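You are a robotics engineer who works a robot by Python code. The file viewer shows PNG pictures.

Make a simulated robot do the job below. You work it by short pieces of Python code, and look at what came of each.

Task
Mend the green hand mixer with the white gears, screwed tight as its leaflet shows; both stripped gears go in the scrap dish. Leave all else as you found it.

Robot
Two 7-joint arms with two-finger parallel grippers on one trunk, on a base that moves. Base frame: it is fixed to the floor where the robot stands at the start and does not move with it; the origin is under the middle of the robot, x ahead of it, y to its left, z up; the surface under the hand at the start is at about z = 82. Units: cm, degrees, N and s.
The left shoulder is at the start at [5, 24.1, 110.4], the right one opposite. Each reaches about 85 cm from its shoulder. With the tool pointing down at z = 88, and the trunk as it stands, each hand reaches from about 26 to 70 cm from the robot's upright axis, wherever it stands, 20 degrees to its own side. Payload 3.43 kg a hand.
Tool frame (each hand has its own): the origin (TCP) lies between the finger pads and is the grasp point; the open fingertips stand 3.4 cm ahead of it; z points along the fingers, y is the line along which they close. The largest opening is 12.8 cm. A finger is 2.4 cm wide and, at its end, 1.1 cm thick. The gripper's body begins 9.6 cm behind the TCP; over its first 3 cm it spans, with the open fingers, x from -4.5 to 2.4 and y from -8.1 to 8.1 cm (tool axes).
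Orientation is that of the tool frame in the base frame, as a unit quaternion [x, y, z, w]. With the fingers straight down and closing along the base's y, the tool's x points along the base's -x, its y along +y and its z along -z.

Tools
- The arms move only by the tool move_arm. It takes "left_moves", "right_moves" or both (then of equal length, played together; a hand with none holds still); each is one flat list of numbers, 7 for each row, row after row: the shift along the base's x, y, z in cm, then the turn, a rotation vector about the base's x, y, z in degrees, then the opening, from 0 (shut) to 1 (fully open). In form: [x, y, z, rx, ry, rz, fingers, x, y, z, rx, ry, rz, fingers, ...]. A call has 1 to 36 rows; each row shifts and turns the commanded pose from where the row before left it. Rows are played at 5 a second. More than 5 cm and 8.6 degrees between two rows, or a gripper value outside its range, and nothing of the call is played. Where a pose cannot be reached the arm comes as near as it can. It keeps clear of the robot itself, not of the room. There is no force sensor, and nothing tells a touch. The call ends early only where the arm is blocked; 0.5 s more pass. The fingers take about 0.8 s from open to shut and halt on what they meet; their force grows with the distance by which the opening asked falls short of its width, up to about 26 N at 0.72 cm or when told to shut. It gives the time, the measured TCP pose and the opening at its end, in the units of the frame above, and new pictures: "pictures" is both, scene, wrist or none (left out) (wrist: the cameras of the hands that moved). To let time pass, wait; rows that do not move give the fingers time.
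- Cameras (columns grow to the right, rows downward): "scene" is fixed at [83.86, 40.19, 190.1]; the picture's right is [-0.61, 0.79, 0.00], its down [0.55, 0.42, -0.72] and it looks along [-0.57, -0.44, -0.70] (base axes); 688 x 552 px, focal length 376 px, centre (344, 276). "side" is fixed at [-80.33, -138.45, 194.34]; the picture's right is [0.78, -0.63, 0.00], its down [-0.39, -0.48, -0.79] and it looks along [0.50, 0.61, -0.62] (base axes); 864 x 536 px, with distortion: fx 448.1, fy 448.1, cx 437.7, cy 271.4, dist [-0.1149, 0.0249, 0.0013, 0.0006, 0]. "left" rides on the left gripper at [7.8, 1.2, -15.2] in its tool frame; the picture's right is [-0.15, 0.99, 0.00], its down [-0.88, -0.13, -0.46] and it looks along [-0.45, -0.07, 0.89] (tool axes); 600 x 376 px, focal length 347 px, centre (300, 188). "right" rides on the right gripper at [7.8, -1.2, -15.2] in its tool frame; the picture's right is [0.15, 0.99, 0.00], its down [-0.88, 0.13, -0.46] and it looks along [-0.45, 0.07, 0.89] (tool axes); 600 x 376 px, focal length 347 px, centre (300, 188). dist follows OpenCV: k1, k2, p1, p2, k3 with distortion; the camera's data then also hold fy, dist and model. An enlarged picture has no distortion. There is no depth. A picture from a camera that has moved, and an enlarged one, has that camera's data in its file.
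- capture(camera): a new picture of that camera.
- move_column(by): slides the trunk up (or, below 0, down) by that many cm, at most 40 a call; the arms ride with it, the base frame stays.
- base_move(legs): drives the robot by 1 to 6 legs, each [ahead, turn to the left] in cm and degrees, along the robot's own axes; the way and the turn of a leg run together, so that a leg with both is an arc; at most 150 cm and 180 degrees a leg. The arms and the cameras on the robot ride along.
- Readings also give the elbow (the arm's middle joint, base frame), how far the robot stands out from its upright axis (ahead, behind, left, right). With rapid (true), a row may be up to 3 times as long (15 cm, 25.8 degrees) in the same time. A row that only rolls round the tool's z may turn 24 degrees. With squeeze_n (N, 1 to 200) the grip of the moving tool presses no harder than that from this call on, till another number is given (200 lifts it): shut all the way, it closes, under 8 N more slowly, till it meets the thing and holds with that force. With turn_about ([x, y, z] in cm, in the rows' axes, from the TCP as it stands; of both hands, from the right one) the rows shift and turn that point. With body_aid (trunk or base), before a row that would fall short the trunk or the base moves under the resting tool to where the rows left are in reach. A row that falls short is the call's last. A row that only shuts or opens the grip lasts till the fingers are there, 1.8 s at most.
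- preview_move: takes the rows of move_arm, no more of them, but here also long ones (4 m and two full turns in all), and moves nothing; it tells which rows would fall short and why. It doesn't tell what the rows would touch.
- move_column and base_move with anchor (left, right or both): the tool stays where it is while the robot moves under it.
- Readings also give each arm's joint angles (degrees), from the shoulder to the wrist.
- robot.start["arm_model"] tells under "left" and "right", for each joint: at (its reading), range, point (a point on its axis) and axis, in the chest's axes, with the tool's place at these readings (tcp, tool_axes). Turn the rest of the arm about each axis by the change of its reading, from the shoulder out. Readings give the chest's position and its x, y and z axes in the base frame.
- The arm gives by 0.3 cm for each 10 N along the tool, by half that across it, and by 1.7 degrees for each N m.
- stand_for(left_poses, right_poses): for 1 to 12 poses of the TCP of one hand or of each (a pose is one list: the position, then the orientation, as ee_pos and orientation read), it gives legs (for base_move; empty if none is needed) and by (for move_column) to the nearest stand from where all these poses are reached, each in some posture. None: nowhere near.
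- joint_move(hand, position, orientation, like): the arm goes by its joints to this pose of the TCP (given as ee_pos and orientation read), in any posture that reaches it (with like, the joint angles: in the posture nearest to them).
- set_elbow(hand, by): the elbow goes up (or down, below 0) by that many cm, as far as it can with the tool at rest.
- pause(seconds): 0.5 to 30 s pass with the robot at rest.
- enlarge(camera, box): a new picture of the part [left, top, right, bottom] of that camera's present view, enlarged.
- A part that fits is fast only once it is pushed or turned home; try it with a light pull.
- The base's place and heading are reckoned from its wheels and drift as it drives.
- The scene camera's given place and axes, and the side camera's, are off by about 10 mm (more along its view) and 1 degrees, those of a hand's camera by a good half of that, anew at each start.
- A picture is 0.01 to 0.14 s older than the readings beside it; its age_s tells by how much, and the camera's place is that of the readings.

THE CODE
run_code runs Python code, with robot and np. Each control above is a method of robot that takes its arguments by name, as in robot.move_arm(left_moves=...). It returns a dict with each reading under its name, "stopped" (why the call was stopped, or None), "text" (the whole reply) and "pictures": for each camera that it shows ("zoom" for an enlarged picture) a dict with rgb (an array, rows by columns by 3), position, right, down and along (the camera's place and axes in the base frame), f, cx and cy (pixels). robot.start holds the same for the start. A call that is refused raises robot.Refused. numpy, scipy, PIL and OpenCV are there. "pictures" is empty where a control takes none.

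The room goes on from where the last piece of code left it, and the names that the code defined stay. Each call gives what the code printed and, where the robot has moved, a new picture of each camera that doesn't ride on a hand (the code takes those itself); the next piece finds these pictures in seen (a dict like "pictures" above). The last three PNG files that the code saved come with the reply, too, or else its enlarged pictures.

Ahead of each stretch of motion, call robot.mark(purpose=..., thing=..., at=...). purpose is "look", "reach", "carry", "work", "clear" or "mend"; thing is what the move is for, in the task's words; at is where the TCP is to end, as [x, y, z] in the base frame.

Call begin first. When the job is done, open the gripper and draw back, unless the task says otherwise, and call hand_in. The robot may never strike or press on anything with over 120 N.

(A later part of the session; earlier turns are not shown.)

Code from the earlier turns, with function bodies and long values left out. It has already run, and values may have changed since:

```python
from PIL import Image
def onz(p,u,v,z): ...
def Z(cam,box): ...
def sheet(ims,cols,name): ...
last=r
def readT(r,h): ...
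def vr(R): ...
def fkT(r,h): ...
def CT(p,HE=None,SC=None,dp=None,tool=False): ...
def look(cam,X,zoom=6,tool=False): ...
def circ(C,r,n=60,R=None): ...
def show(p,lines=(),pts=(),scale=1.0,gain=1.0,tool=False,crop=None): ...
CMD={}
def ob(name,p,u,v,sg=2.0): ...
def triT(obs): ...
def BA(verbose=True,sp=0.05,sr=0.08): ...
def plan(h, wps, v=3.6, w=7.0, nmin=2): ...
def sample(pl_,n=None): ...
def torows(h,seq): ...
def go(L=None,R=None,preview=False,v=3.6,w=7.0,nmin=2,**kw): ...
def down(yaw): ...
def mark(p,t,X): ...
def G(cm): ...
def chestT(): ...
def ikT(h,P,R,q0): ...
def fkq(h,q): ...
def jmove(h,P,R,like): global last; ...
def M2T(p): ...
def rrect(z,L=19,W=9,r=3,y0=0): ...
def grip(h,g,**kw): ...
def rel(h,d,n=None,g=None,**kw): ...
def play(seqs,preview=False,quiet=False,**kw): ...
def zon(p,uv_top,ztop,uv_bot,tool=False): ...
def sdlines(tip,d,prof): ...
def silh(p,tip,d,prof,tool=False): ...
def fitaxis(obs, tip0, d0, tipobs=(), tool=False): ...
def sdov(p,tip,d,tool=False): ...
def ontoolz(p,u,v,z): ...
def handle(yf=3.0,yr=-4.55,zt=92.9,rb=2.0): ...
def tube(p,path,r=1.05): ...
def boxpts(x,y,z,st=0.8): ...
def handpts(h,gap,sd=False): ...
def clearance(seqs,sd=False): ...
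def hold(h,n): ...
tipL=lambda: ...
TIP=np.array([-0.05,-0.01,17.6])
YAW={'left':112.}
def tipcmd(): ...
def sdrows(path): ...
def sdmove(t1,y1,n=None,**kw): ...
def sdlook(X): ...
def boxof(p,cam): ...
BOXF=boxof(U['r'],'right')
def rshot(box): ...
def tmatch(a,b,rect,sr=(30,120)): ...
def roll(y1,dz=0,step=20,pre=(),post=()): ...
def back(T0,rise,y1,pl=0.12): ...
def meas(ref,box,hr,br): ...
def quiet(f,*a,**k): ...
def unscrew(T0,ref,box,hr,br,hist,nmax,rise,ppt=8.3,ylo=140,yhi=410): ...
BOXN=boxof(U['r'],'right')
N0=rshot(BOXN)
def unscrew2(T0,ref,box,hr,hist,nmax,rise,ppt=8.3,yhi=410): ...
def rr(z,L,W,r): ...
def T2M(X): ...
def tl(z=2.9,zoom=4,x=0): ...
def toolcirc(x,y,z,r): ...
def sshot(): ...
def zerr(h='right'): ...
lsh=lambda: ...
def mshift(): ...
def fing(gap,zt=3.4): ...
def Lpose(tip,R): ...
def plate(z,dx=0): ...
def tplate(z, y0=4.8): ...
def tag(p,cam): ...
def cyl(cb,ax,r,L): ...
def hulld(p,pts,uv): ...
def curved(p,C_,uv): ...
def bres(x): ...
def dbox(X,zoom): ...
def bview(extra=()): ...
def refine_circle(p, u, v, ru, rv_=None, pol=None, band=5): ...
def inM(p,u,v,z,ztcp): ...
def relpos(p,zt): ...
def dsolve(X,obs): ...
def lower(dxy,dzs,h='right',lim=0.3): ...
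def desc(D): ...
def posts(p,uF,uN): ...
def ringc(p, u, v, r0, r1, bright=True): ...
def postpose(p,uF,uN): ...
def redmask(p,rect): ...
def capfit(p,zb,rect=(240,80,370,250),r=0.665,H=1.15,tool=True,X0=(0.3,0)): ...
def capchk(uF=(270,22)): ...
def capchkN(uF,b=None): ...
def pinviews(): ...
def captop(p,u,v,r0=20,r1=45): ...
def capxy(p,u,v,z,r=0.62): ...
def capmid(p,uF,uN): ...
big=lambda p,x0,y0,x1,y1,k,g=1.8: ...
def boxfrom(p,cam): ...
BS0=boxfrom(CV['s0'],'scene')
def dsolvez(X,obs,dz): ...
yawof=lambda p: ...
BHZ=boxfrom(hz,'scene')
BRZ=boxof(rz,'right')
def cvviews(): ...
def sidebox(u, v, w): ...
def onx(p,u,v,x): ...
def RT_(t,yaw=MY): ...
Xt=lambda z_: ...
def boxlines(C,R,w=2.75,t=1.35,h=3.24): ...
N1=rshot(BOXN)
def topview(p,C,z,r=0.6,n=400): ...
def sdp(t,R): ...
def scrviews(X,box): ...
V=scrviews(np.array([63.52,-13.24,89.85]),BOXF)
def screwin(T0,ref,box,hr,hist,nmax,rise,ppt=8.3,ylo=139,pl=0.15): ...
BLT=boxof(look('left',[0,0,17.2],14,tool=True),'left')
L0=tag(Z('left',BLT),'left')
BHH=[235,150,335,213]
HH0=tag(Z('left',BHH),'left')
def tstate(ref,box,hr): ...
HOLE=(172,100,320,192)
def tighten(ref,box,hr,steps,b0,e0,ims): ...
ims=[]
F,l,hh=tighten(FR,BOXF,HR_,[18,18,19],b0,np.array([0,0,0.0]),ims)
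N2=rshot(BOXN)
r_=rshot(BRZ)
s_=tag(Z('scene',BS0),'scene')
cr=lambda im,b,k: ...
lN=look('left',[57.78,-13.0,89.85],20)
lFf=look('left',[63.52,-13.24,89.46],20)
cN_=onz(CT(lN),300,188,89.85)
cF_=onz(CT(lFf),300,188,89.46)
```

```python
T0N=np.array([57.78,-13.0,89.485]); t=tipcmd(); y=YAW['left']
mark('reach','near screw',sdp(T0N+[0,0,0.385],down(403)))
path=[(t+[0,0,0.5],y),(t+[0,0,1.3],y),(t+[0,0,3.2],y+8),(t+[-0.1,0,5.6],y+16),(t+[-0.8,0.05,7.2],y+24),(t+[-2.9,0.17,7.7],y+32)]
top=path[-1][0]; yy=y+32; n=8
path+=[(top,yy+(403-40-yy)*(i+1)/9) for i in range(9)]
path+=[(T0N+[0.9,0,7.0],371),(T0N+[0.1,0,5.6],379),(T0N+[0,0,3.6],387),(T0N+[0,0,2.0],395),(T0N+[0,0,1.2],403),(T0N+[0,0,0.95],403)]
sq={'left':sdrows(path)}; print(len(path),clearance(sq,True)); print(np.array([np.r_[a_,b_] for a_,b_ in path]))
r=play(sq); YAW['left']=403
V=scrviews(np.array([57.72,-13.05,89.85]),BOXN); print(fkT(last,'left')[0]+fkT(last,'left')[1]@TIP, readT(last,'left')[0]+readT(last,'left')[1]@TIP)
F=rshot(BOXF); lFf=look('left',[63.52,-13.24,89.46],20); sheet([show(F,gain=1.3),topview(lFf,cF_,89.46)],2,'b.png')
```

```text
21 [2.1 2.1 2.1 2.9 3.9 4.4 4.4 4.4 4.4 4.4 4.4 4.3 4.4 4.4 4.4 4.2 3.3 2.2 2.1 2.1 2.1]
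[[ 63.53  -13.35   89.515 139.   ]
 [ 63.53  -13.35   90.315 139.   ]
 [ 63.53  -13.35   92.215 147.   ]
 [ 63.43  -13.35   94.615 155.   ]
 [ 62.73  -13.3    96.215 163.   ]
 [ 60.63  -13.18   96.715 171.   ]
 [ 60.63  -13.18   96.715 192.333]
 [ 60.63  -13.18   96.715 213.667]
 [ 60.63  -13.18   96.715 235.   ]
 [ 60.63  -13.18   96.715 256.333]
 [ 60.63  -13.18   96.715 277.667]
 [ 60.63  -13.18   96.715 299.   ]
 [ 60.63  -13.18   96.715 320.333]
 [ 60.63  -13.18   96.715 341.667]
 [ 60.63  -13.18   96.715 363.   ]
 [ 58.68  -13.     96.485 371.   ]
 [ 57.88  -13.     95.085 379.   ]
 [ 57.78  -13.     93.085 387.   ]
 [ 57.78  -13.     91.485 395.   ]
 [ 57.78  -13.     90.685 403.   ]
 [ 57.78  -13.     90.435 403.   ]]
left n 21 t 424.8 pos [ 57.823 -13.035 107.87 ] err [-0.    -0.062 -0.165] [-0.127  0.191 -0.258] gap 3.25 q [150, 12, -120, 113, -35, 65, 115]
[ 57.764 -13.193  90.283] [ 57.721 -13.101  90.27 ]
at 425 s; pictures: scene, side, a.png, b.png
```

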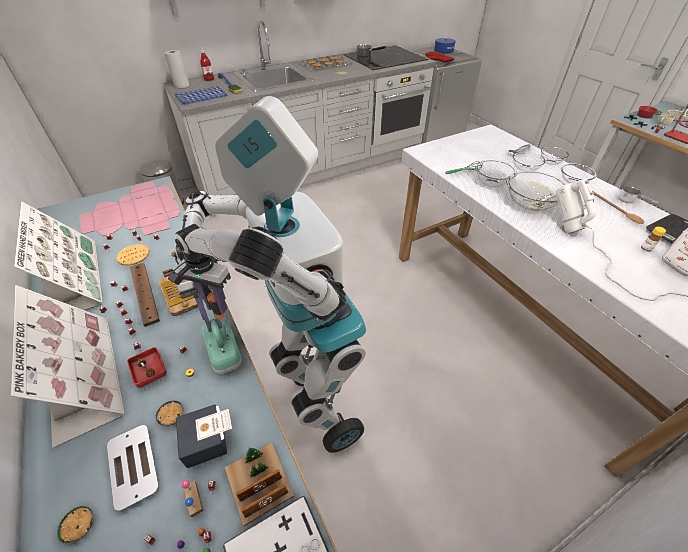

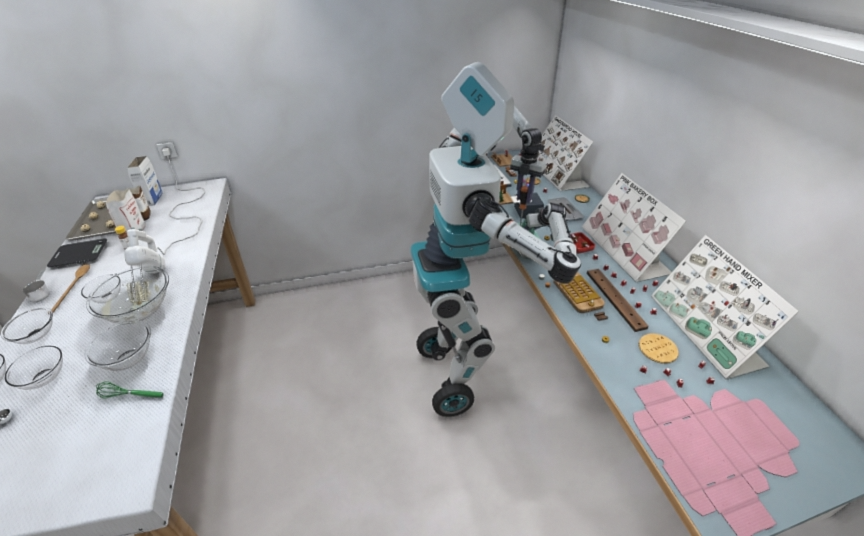

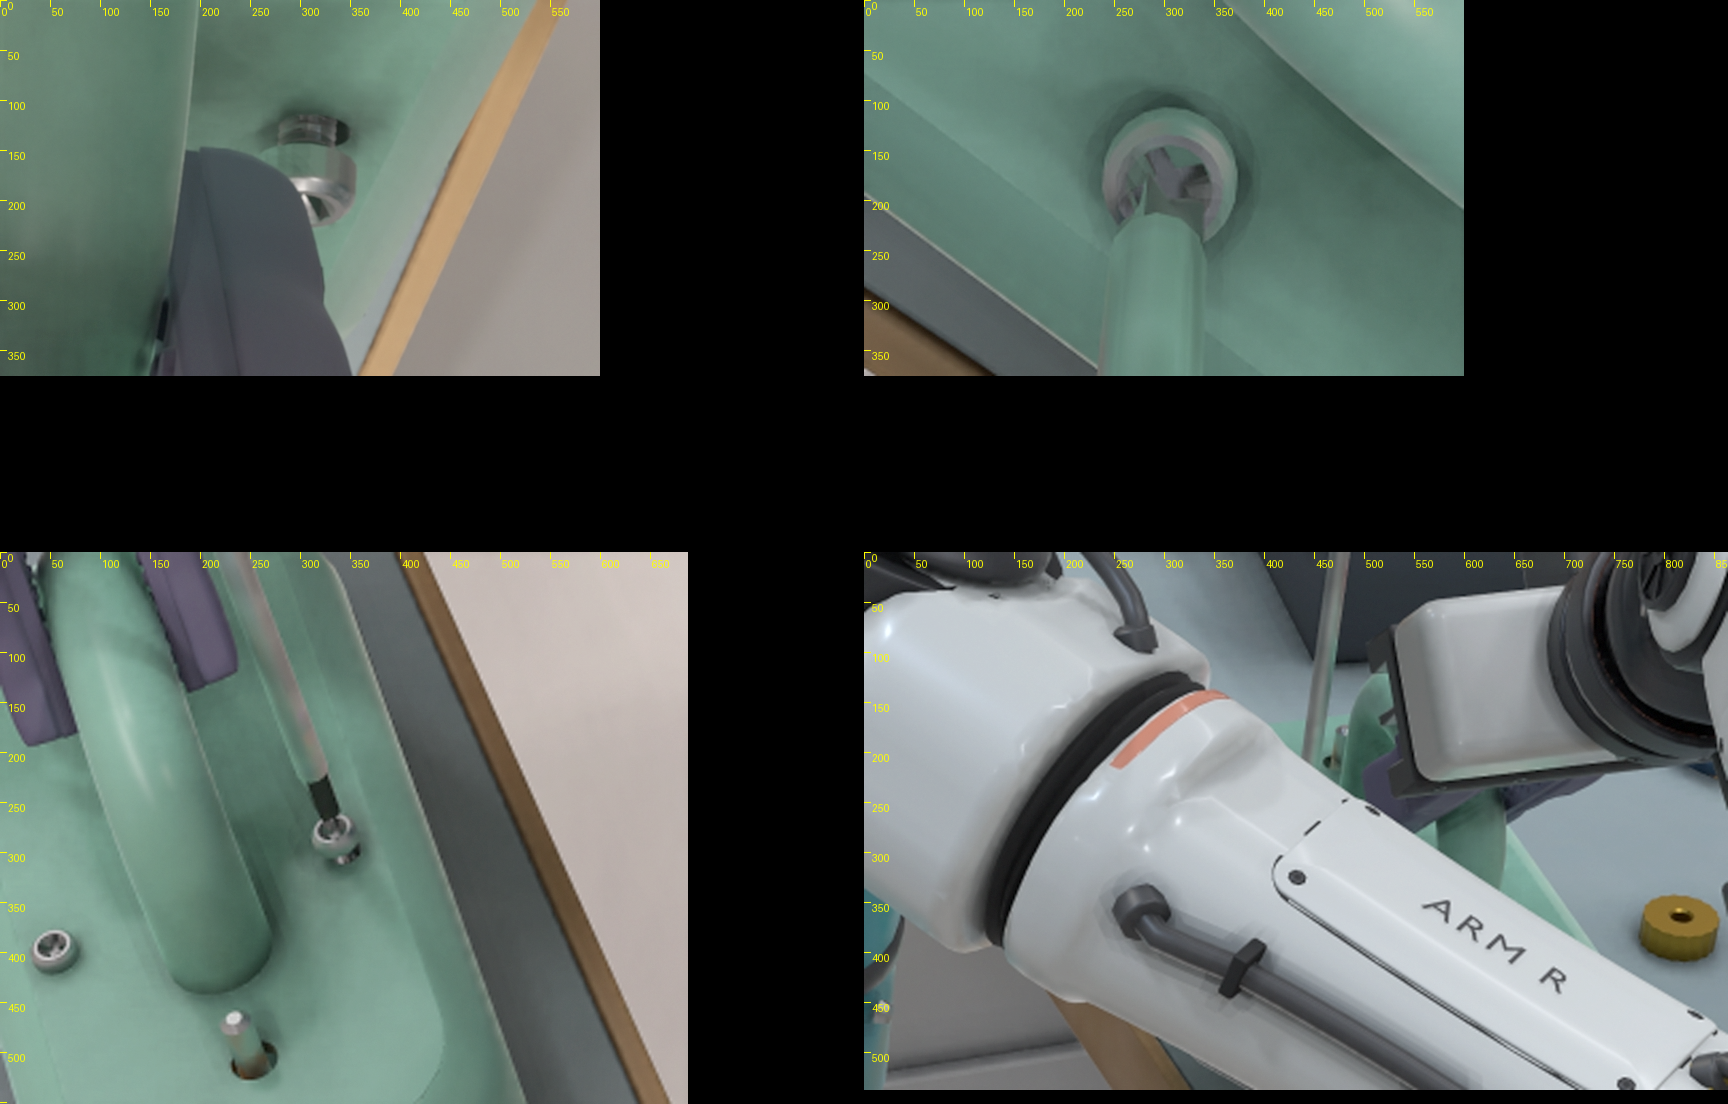

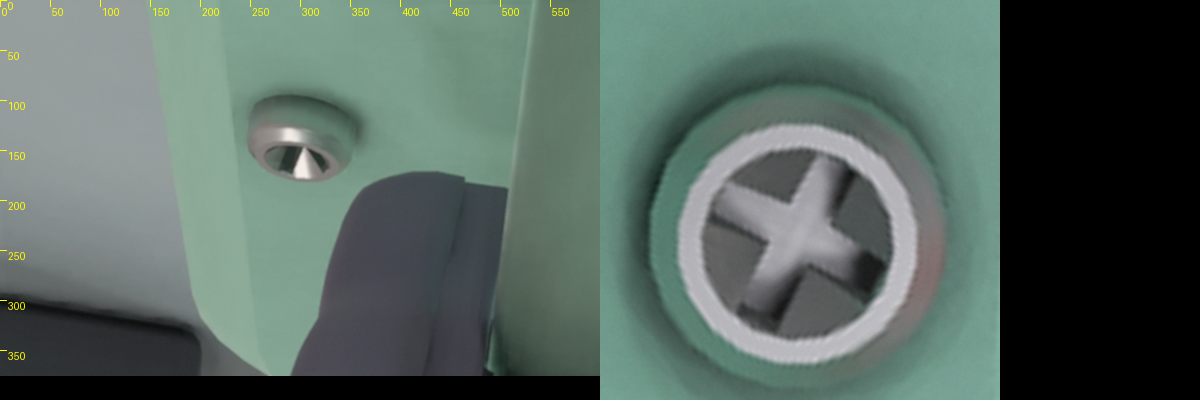

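```python
T0N=np.array([57.81,-13.04,89.36]); rise=0.385; y0=403
mark('work','near screw',sdp(T0N,down(403)))
NR=V[0]; HN_=(305,140,362,200)
play({'left':sdrows([(T0N+[0,0,rise+0.35],y0),(T0N+[0,0,rise+0.05],y0),(T0N+[0,0,rise-0.14],y0)])}); 
l0_=tag(Z('left',BLT),'left'); N_=rshot(BOXN); print(tmatch(NR,N_,HN_,(15,60)), zerr('left'))
sheet([show(N_,gain=1.3),show(l0_,gain=1.3),show(L0,gain=1.3)],2,'a.png')
```

```text
left n 3 t 425.8 pos [ 57.897 -13.177 107.22 ] err [ 0.044 -0.164  0.015] [-0.127  0.191 -0.145] gap 3.25 q [150, 12, -121, 114, -35, 64, 116]
[ 0.032 -1.25   0.898] 0.0012175055200458473
at 426 s; pictures: scene, side, a.png
```

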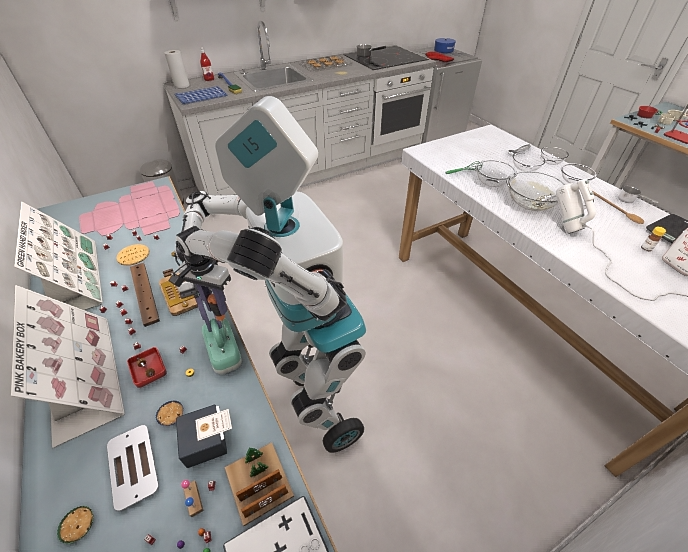

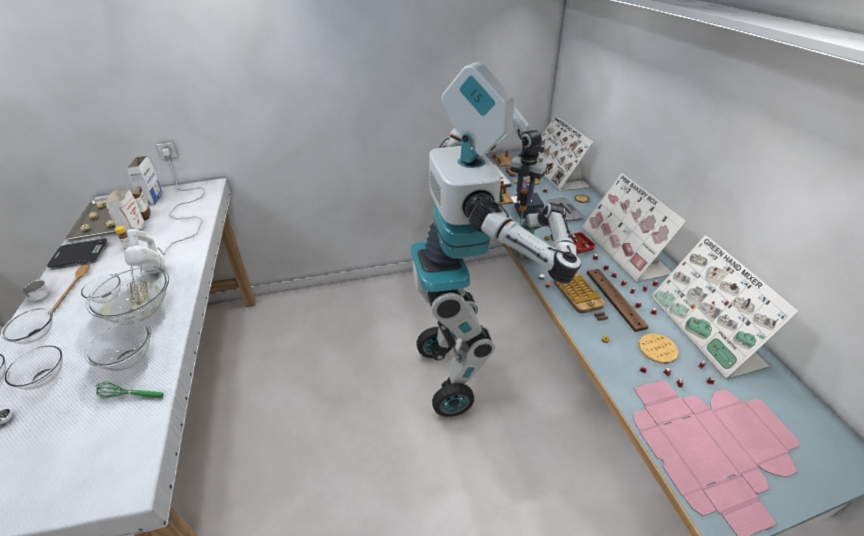

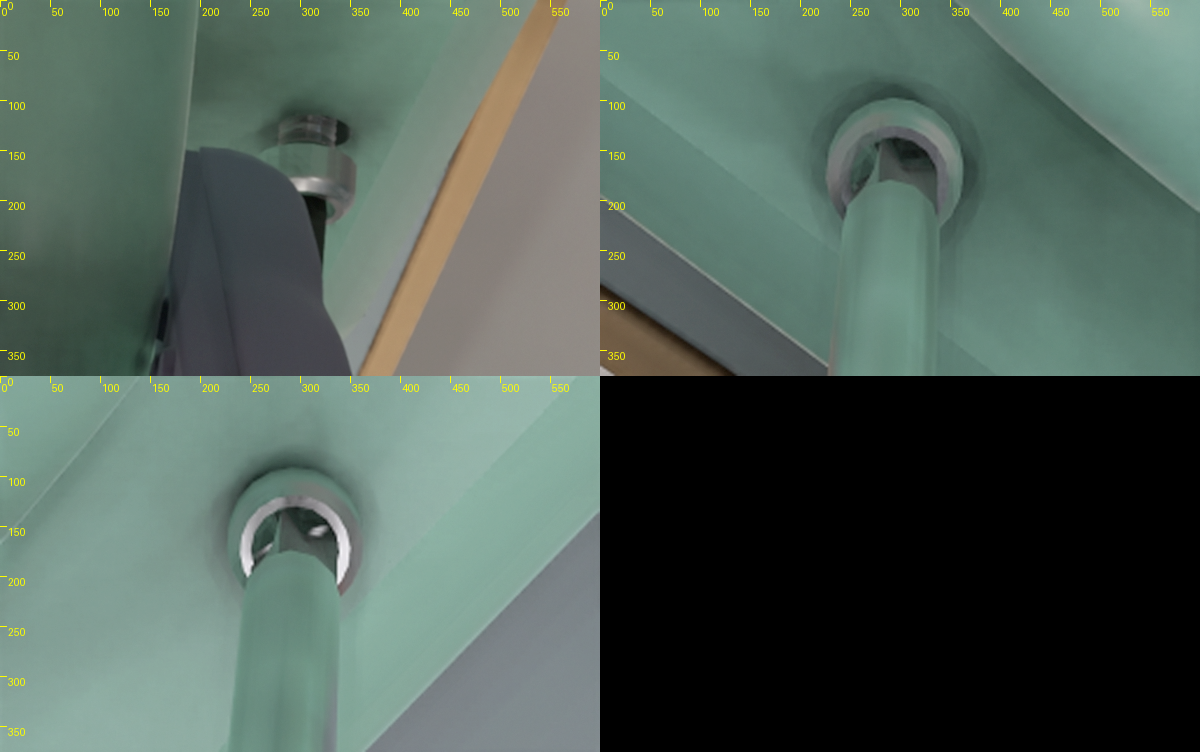

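```python
NR=N_; HN_=(300,138,362,196); histN2=[(0,0.)]
t=tipcmd(); pre=[(t,y0-8),(t,y0-20)]
quiet(roll,139,-0.08*244/360,23,pre)
N_=rshot(BOXN); m=tmatch(NR,N_,HN_,(15,60)); print(m,zerr('left')); histN2.append((264,m[1])); rise=0.385+m[1]/8.6*0.08
if m[1]<-4: N_,rise=screwin(T0N,NR,BOXN,HN_,histN2,5,rise,ppt=8.6,pl=0.17)
l=tag(Z('left',BLT),'left')
sheet([show(N0,gain=1.3),show(N_,gain=1.3),show(l,gain=1.3)],2,'a.png')
```

```text
[ 0.353 -6.076  0.962] -0.010620759760058718
turned 534.0 head [  1.035 -10.277   0.948] got/exp 4.2/6.5 rise 0.289 zerr 0.12 rot err [ 0.063 -0.357  0.008] q7 -120.1
at 436 s; pictures: scene, side, a.png
```

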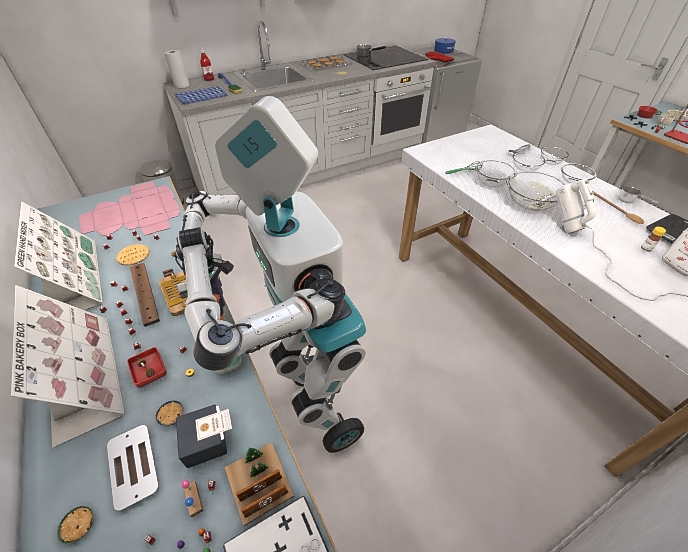

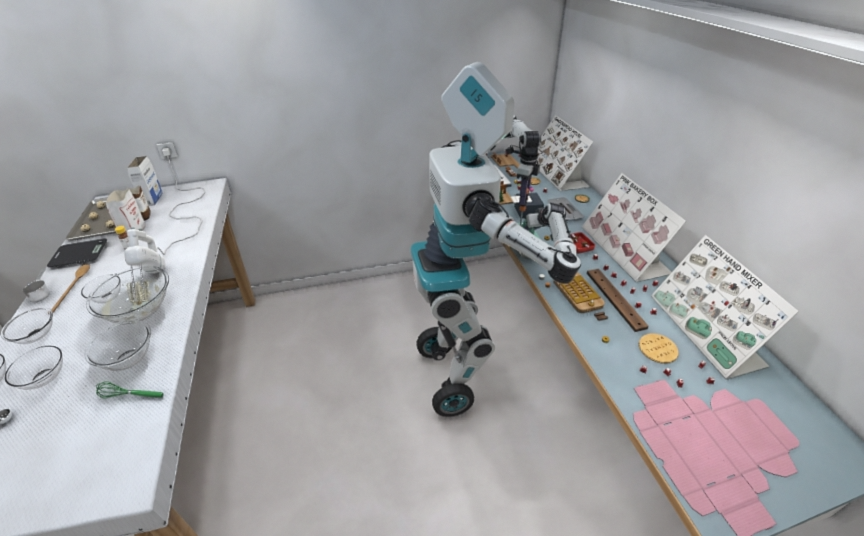

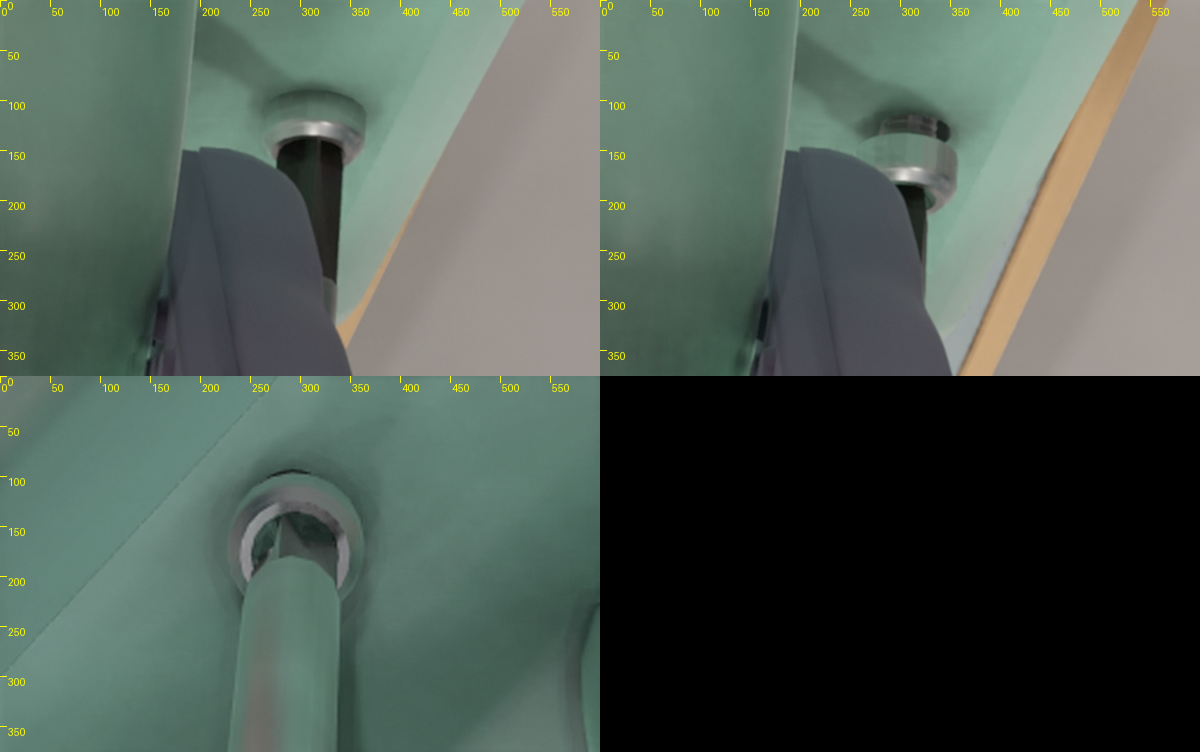

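```python
rise=0.385-534/360*0.08+0.01
for k in range(4):
    N_,rise=screwin(T0N,NR,BOXN,HN_,histN2,1,rise,ppt=8.6,pl=0.17)
    if histN2[-2][1]-histN2[-1][1]<3.2 or last['stopped']: break
l=tag(Z('left',BLT),'left')
sheet([show(N0,gain=1.3),show(N_,gain=1.3),show(l,gain=1.3)],2,'a.png')
```

```text
turned 804.0 head [  1.241 -15.411   0.939] got/exp 5.1/6.5 rise 0.229 zerr 0.25 rot err [-0.113  0.017 -0.15 ] q7 -120.9
turned 1074.0 head [  1.763 -20.789   0.926] got/exp 5.4/6.5 rise 0.179 zerr 0.05 rot err [-0.277 -0.306 -0.15 ] q7 -120.7
turned 1344.0 head [  2.155 -21.212   0.927] got/exp 0.4/6.5 rise 0.175 zerr 0.22 rot err [-0.034 -0.227 -0.15 ] q7 -121.1
at 455 s; pictures: scene, side, a.png
```

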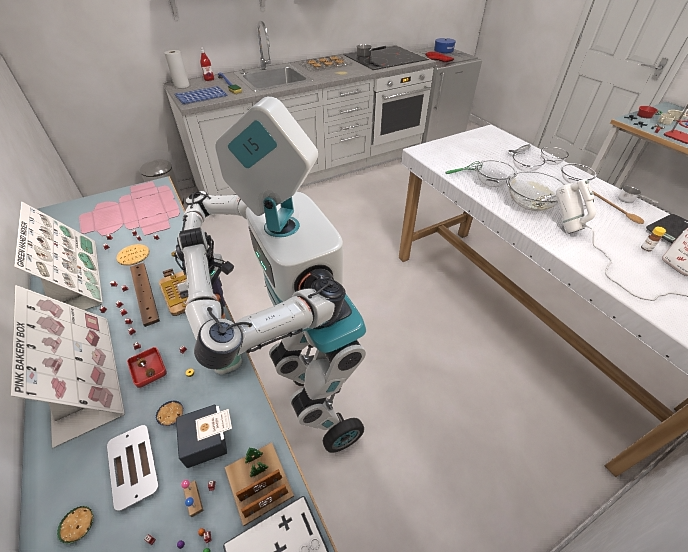

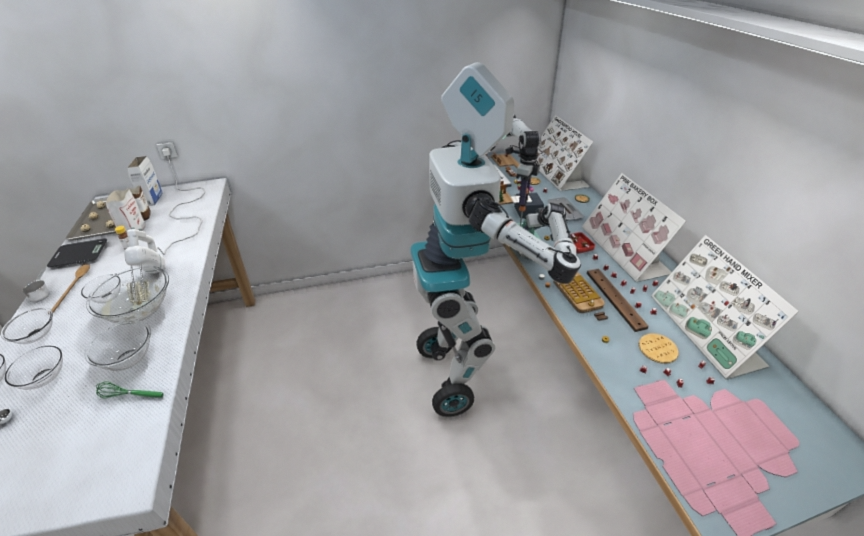

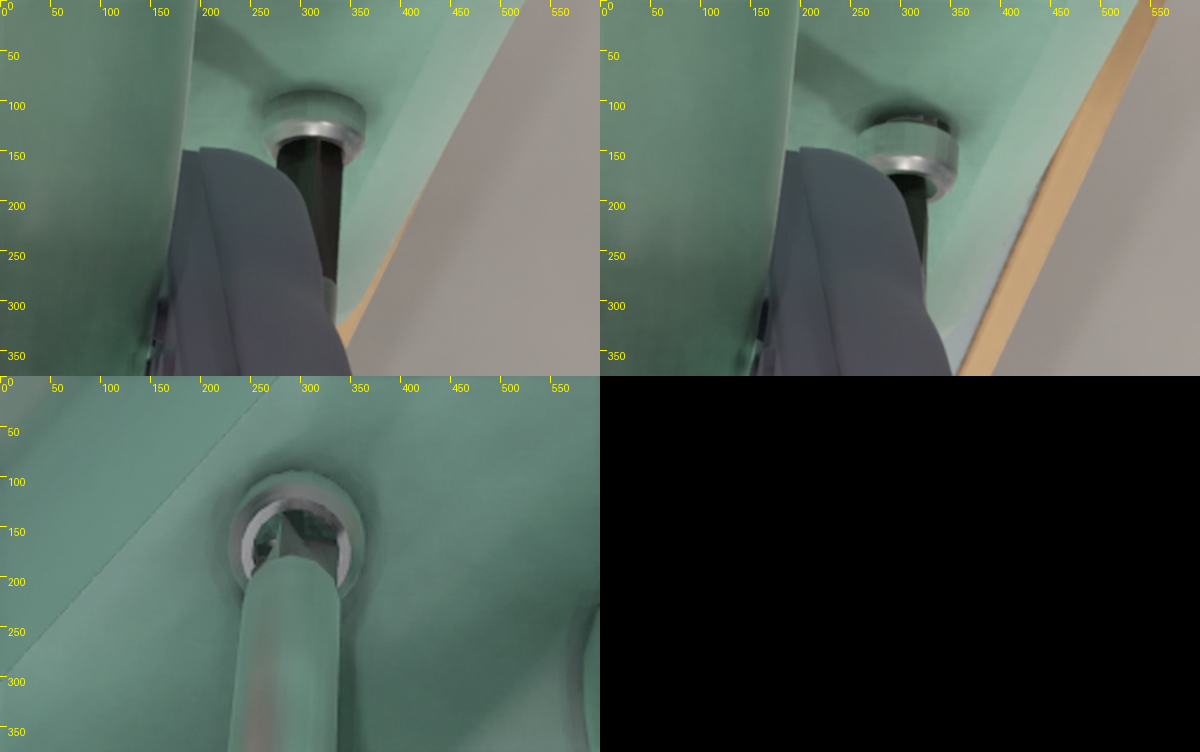

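```python
l=look('left',[0,0,17.2],24,tool=True); sN=look('scene',[57.75,-13.05,89.8],60); dN=look('side',[57.75,-13.05,89.8],60); rN=look('right',[57.75,-13.0,90.0],14)
sheet([show(l,gain=1.7,scale=1.4),show(rN,gain=1.6,scale=1.4),show(sN,gain=1.2),cr(show(L0,gain=1.6),(200,80,390,240),4)],2,'a.png')
print(tipcmd(),fkT(last,'left')[0]+fkT(last,'left')[1]@TIP, readT(last,'left')[0]+readT(last,'left')[1]@TIP)
hh=tag(Z('left',BHH),'left'); print(tmatch(HH0,hh,HOLE,(80,30)))
```

```text
[ 57.81  -13.04   89.309] [ 57.917 -13.264  89.597] [ 57.94  -13.123  89.47 ]
[ 2.058 -1.746  0.995]
at 455 s; pictures: a.png
```

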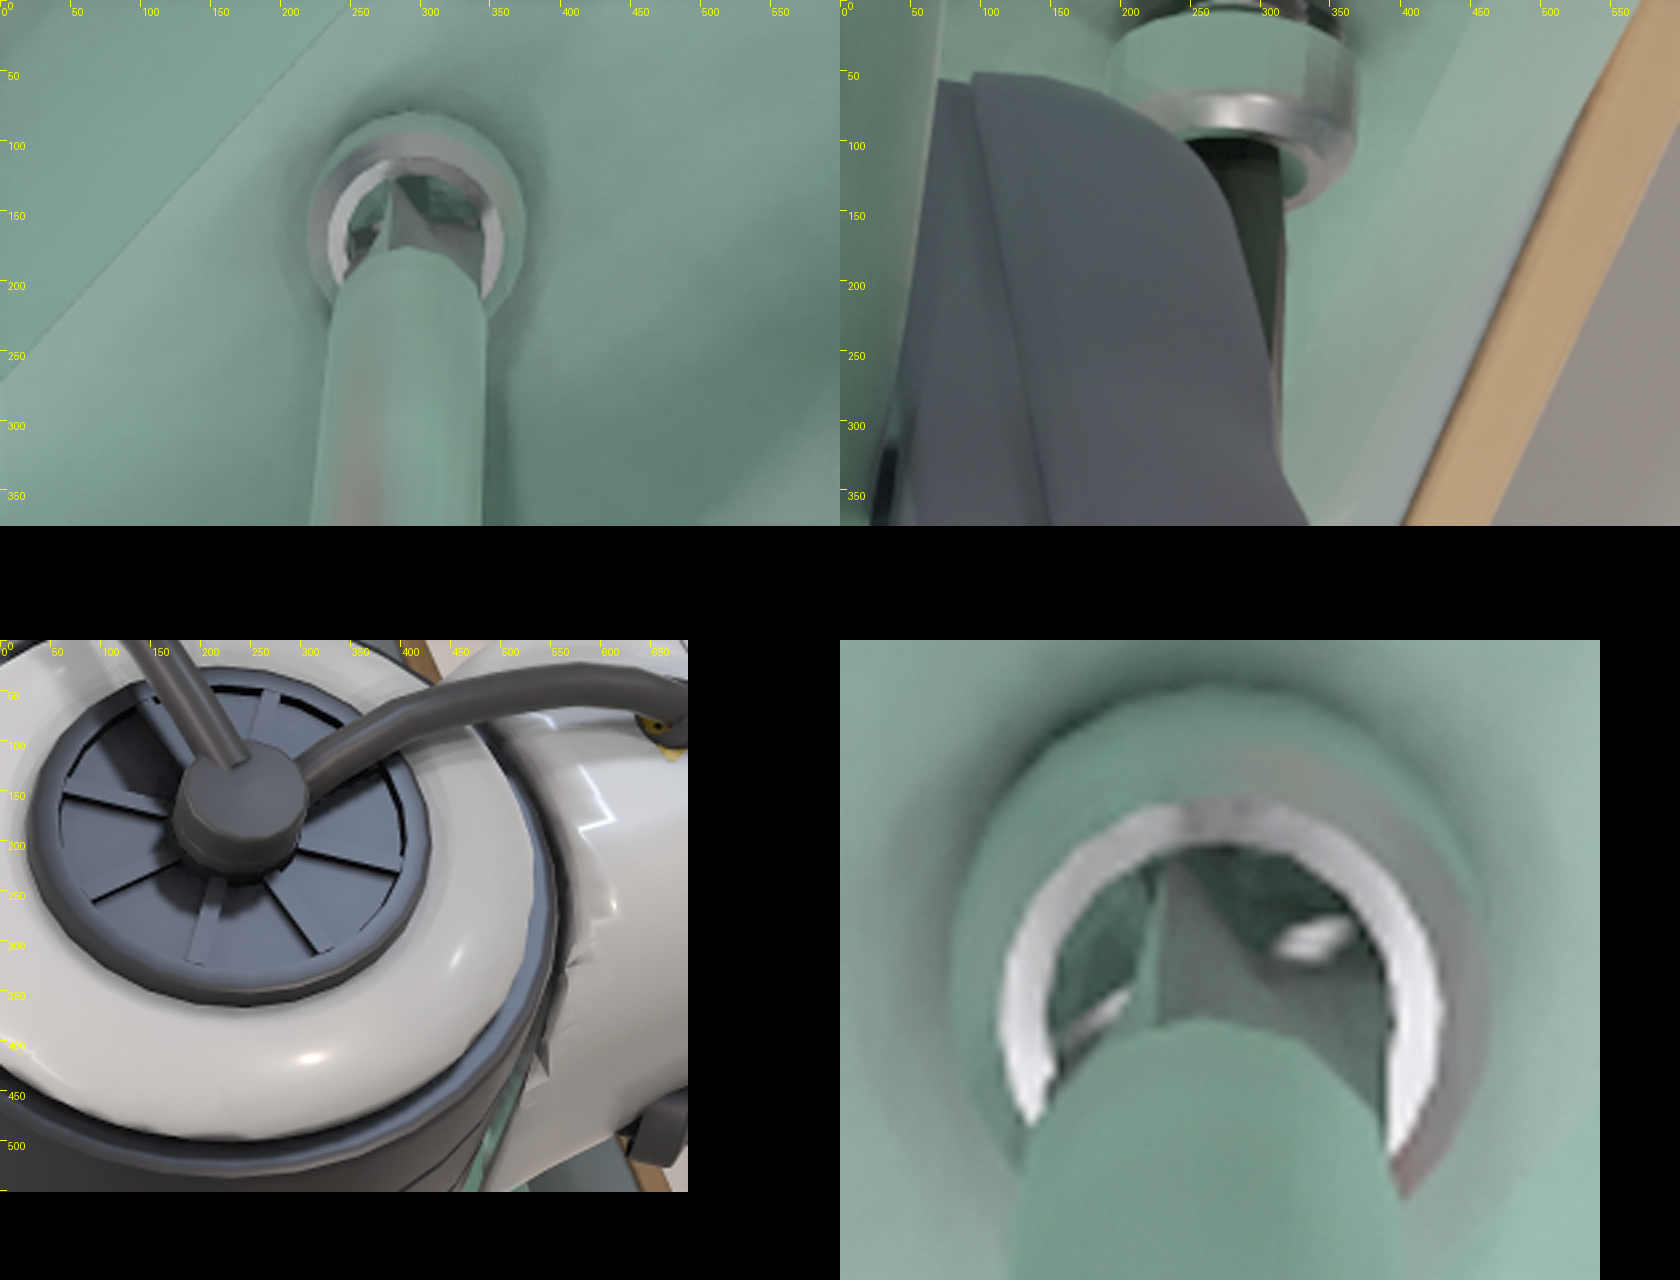

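```python
rise=0.19; up=T0N+[0,0,rise+0.85]; y=YAW['left']; n=11
mark('mend','near screw',sdp(T0N,down(400)))
path=[(T0N+[0,0,rise+0.35],y),(up,y),(up,y)]+[(up,y+(392-y)*(i+1)/n) for i in range(n)]
play({'left':sdrows(path)}); YAW['left']=392
l=tag(Z('left',BLT),'left'); N_=rshot(BOXN); print(tmatch(NR,N_,HN_,(15,60))); lN=look('left',[57.75,-13.05,89.65],24); sN=look('scene',[57.75,-13.05,89.8],60)
sheet([show(l,gain=1.6),show(N_,gain=1.3),topview(lN,onz(CT(lN),300,188,89.65),89.65),show(sN)],2,'a.png')
print(tipcmd(),fkT(last,'left')[0]+fkT(last,'left')[1]@TIP, readT(last,'left')[0]+readT(last,'left')[1]@TIP)
```

```text
left n 14 t 458.4 pos [ 57.794 -13.191 108.09 ] err [-0.064 -0.169  0.09 ] [ 0.357  0.061 -0.219] gap 3.24 q [149, 13, -118, 113, -36, 67, 106]
[  3.094 -20.674   0.888]
[ 57.81 -13.04  90.4 ] [ 57.738 -13.158  90.573] [ 57.728 -13.099  90.49 ]
at 458 s; pictures: scene, side, a.png
```

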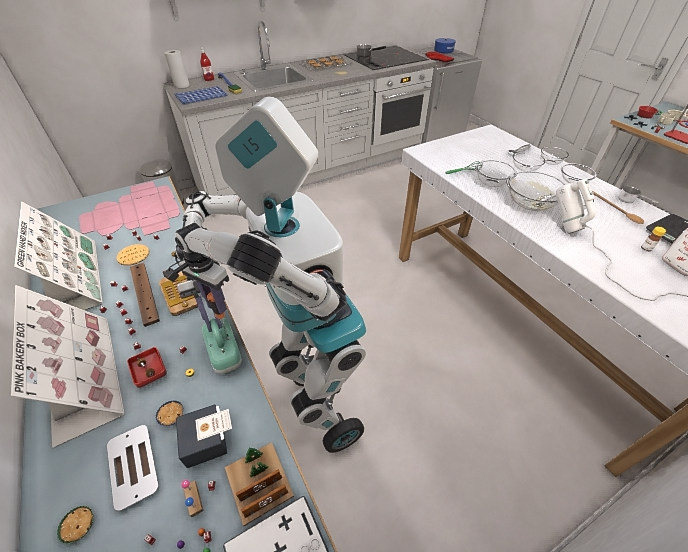

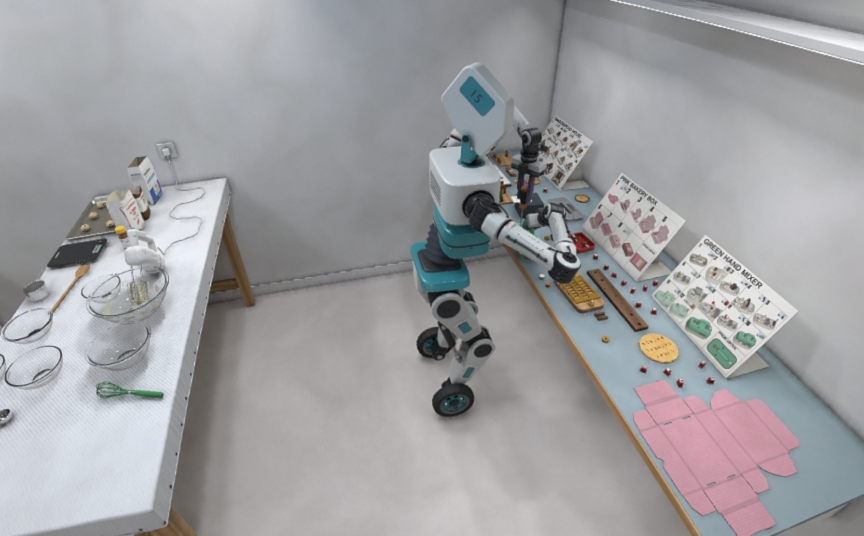

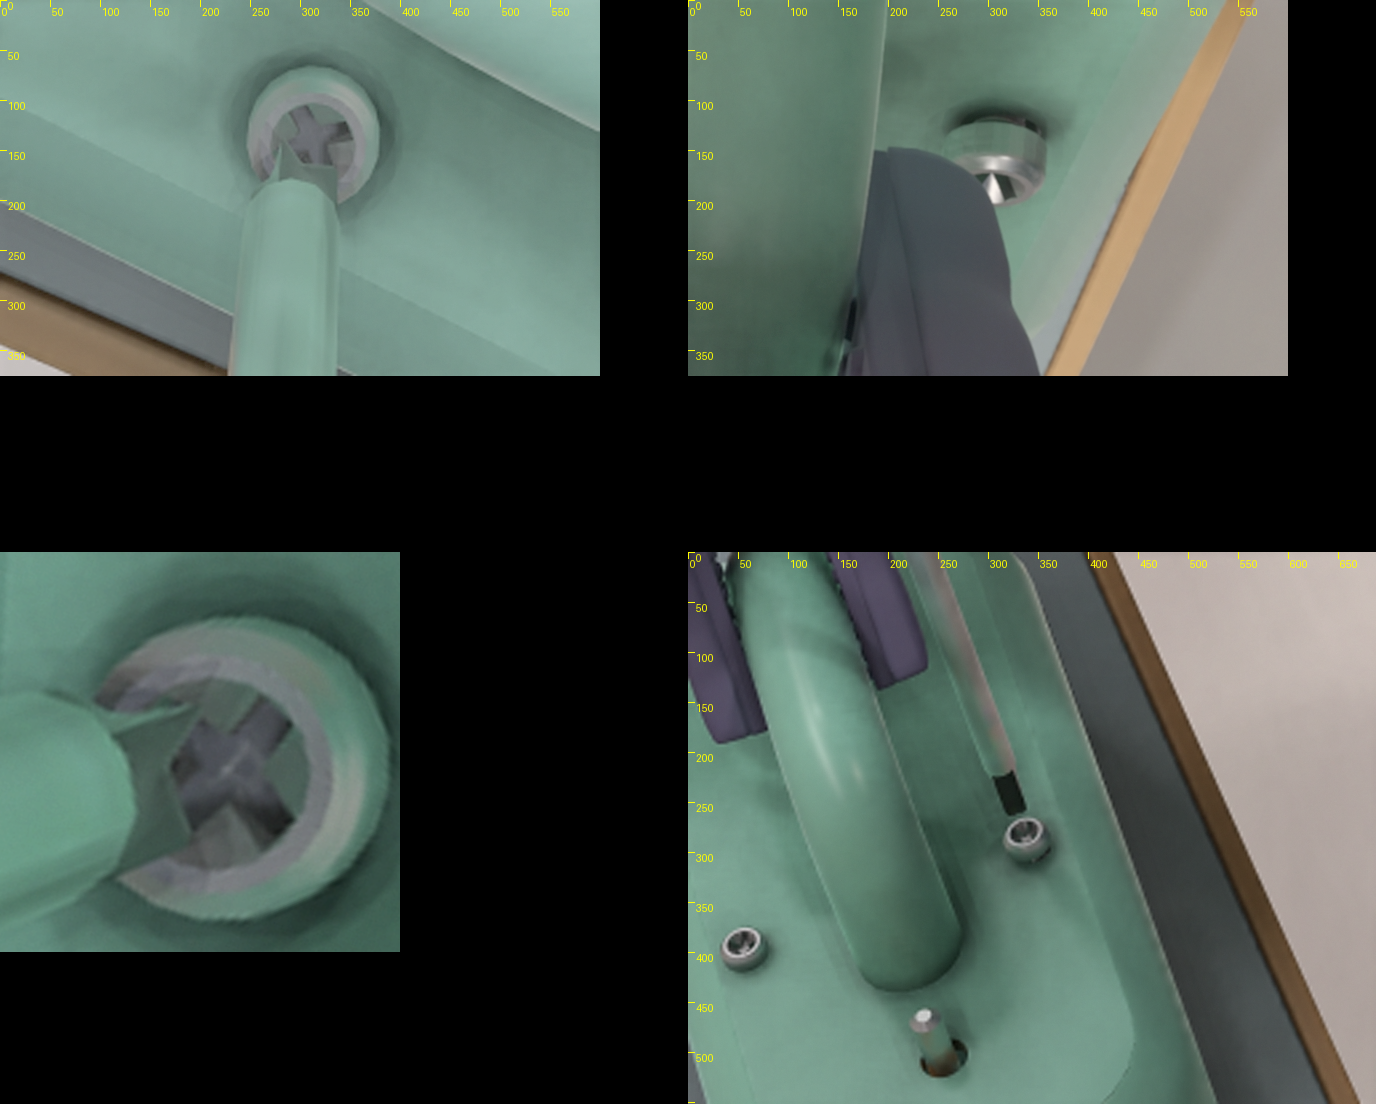

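```python
T0N=np.array([57.87,-13.15,89.36]); rise=0.19; y0=394
mark('work','near screw',sdp(T0N,down(y0)))
play({'left':sdrows([(T0N+[0,0,rise+0.45],y0),(T0N+[0,0,rise+0.05],y0),(T0N+[0,0,rise-0.33],y0)])},quiet=True); YAW['left']=y0
l1_=tag(Z('left',BLT),'left'); print('zerr',zerr('left'), tmatch(l0_,l1_,(225,95,365,260),(20,20)))
quiet(roll,139,-0.08*255/360,23)
N_=rshot(BOXN); m=tmatch(NR,N_,HN_,(15,60)); print(m,zerr('left')); histN2.append((histN2[-1][0]+255,m[1]))
l=tag(Z('left',BLT),'left'); print(tipcmd(),fkT(last,'left')[0]+fkT(last,'left')[1]@TIP, readT(last,'left')[0]+readT(last,'left')[1]@TIP)
sheet([cr(show(x,gain=1.6),(200,80,390,240),3) for x in (l1_,l,L0)]+[show(N_,gain=1.3)],2,'a.png')
```

```text
zerr 0.2681666718348765 [ 0.658 -2.541  0.972]
[  2.19  -27.201   0.906] 0.1024867387995414
[ 57.87  -13.15   89.163] [ 57.862 -13.105  89.262] [ 57.897 -13.179  89.27 ]
at 462 s; pictures: scene, side, a.png
```

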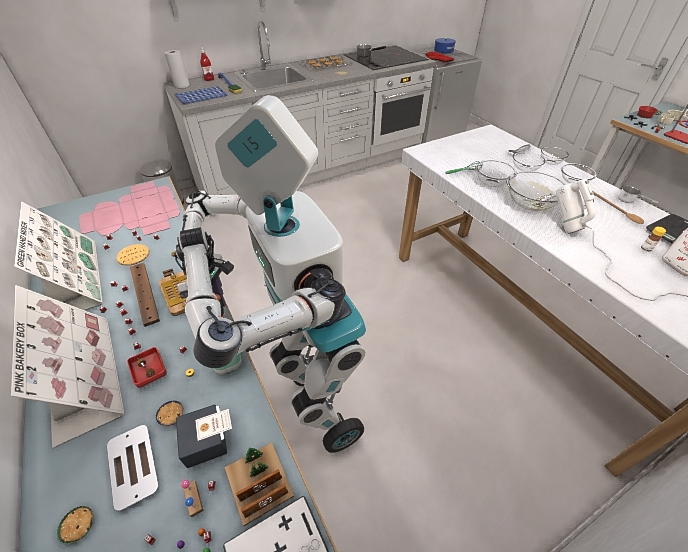

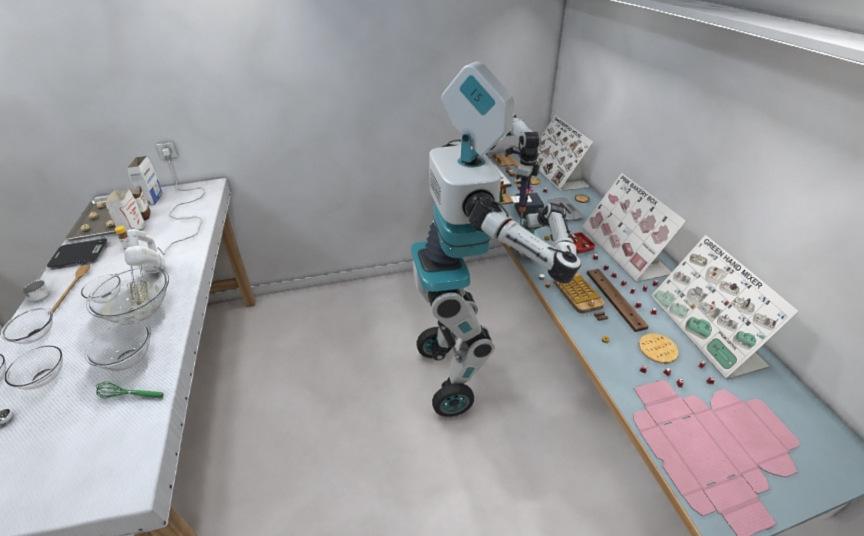

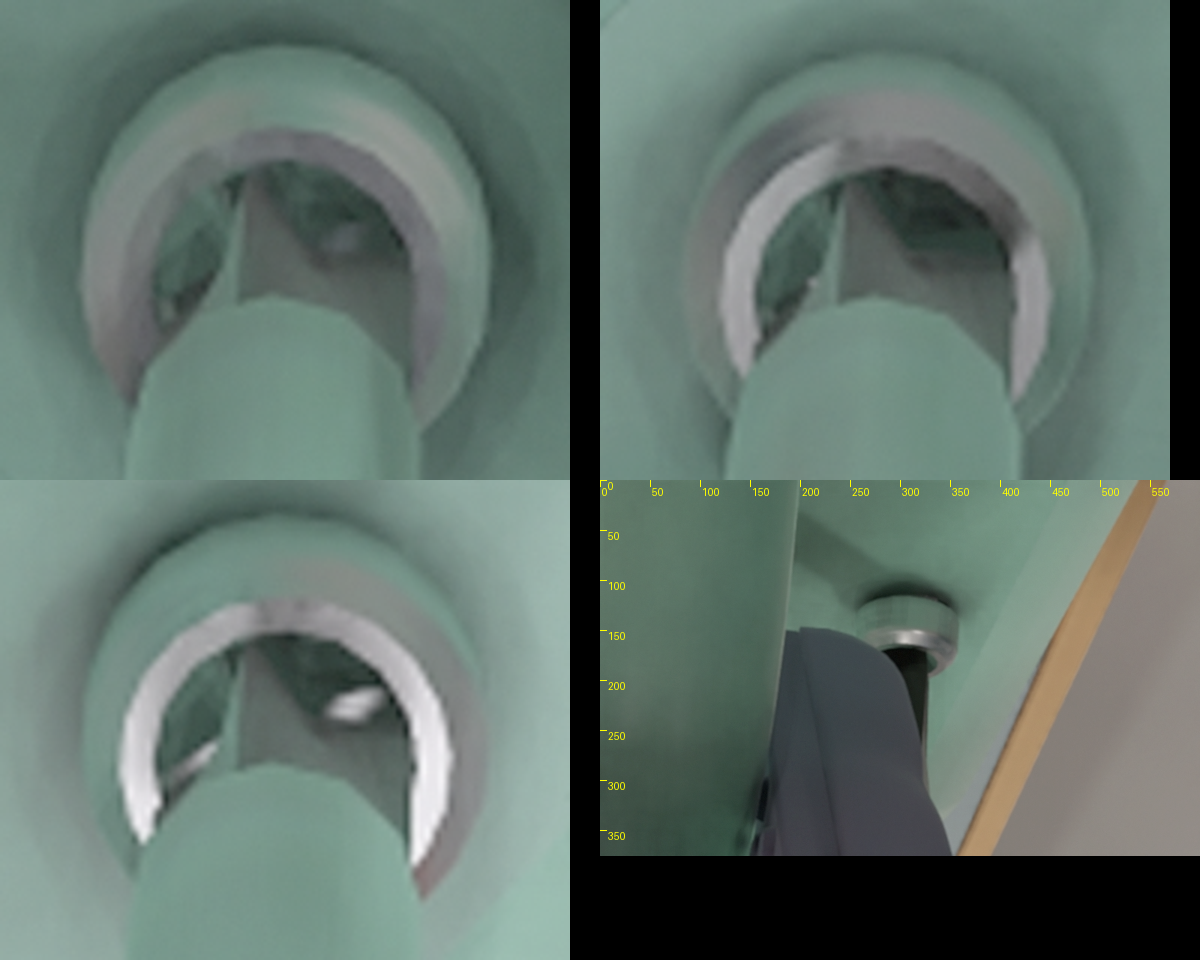

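```python
def back2(T0,rise,y1,pl=0.33):
    y0=YAW['left']; up=T0+[0,0,rise+0.75]; n=int(np.ceil(abs(y1-y0)/23))
    path=[(T0+[0,0,rise+0.3],y0),(up,y0)]+[(up,y0+(y1-y0)*(i+1)/n) for i in range(n)]+[(T0+[0,0,rise+0.55],y1),(T0+[0,0,rise+0.1],y1),(T0+[0,0,rise-pl],y1)]
    play({'left':sdrows(path)},quiet=True); YAW['left']=y1
rise=0.135
for k in range(2):
    back2(T0N,rise,411); quiet(roll,139,-0.06,23)
    N_=rshot(BOXN); m=tmatch(NR,N_,HN_,(15,60)); got=histN2[-1][1]-m[1]; histN2.append((histN2[-1][0]+270,m[1])); rise-=0.06; print(m,'got %.1f'%got,zerr('left'),vr(readT(last,'left')[1]@CMD['left'][1].T))
    if got<4: break
l=tag(Z('left',BLT),'left')
sheet([big(N0,245,70,385,180,4,1.3),big(N_,238,80,378,190,4,1.3),cr(show(l,gain=1.6),(200,80,390,240),3),show(N_,gain=1.3)],2,'a.png')
```

```text
[  2.444 -32.724   0.864] got 5.5 0.2507354269337725 [ 0.193 -0.26  -0.247]
[  2.409 -33.553   0.857] got 0.8 0.2547065557829171 [-0.017 -0.113 -0.247]
at 475 s; pictures: scene, side, a.png
```

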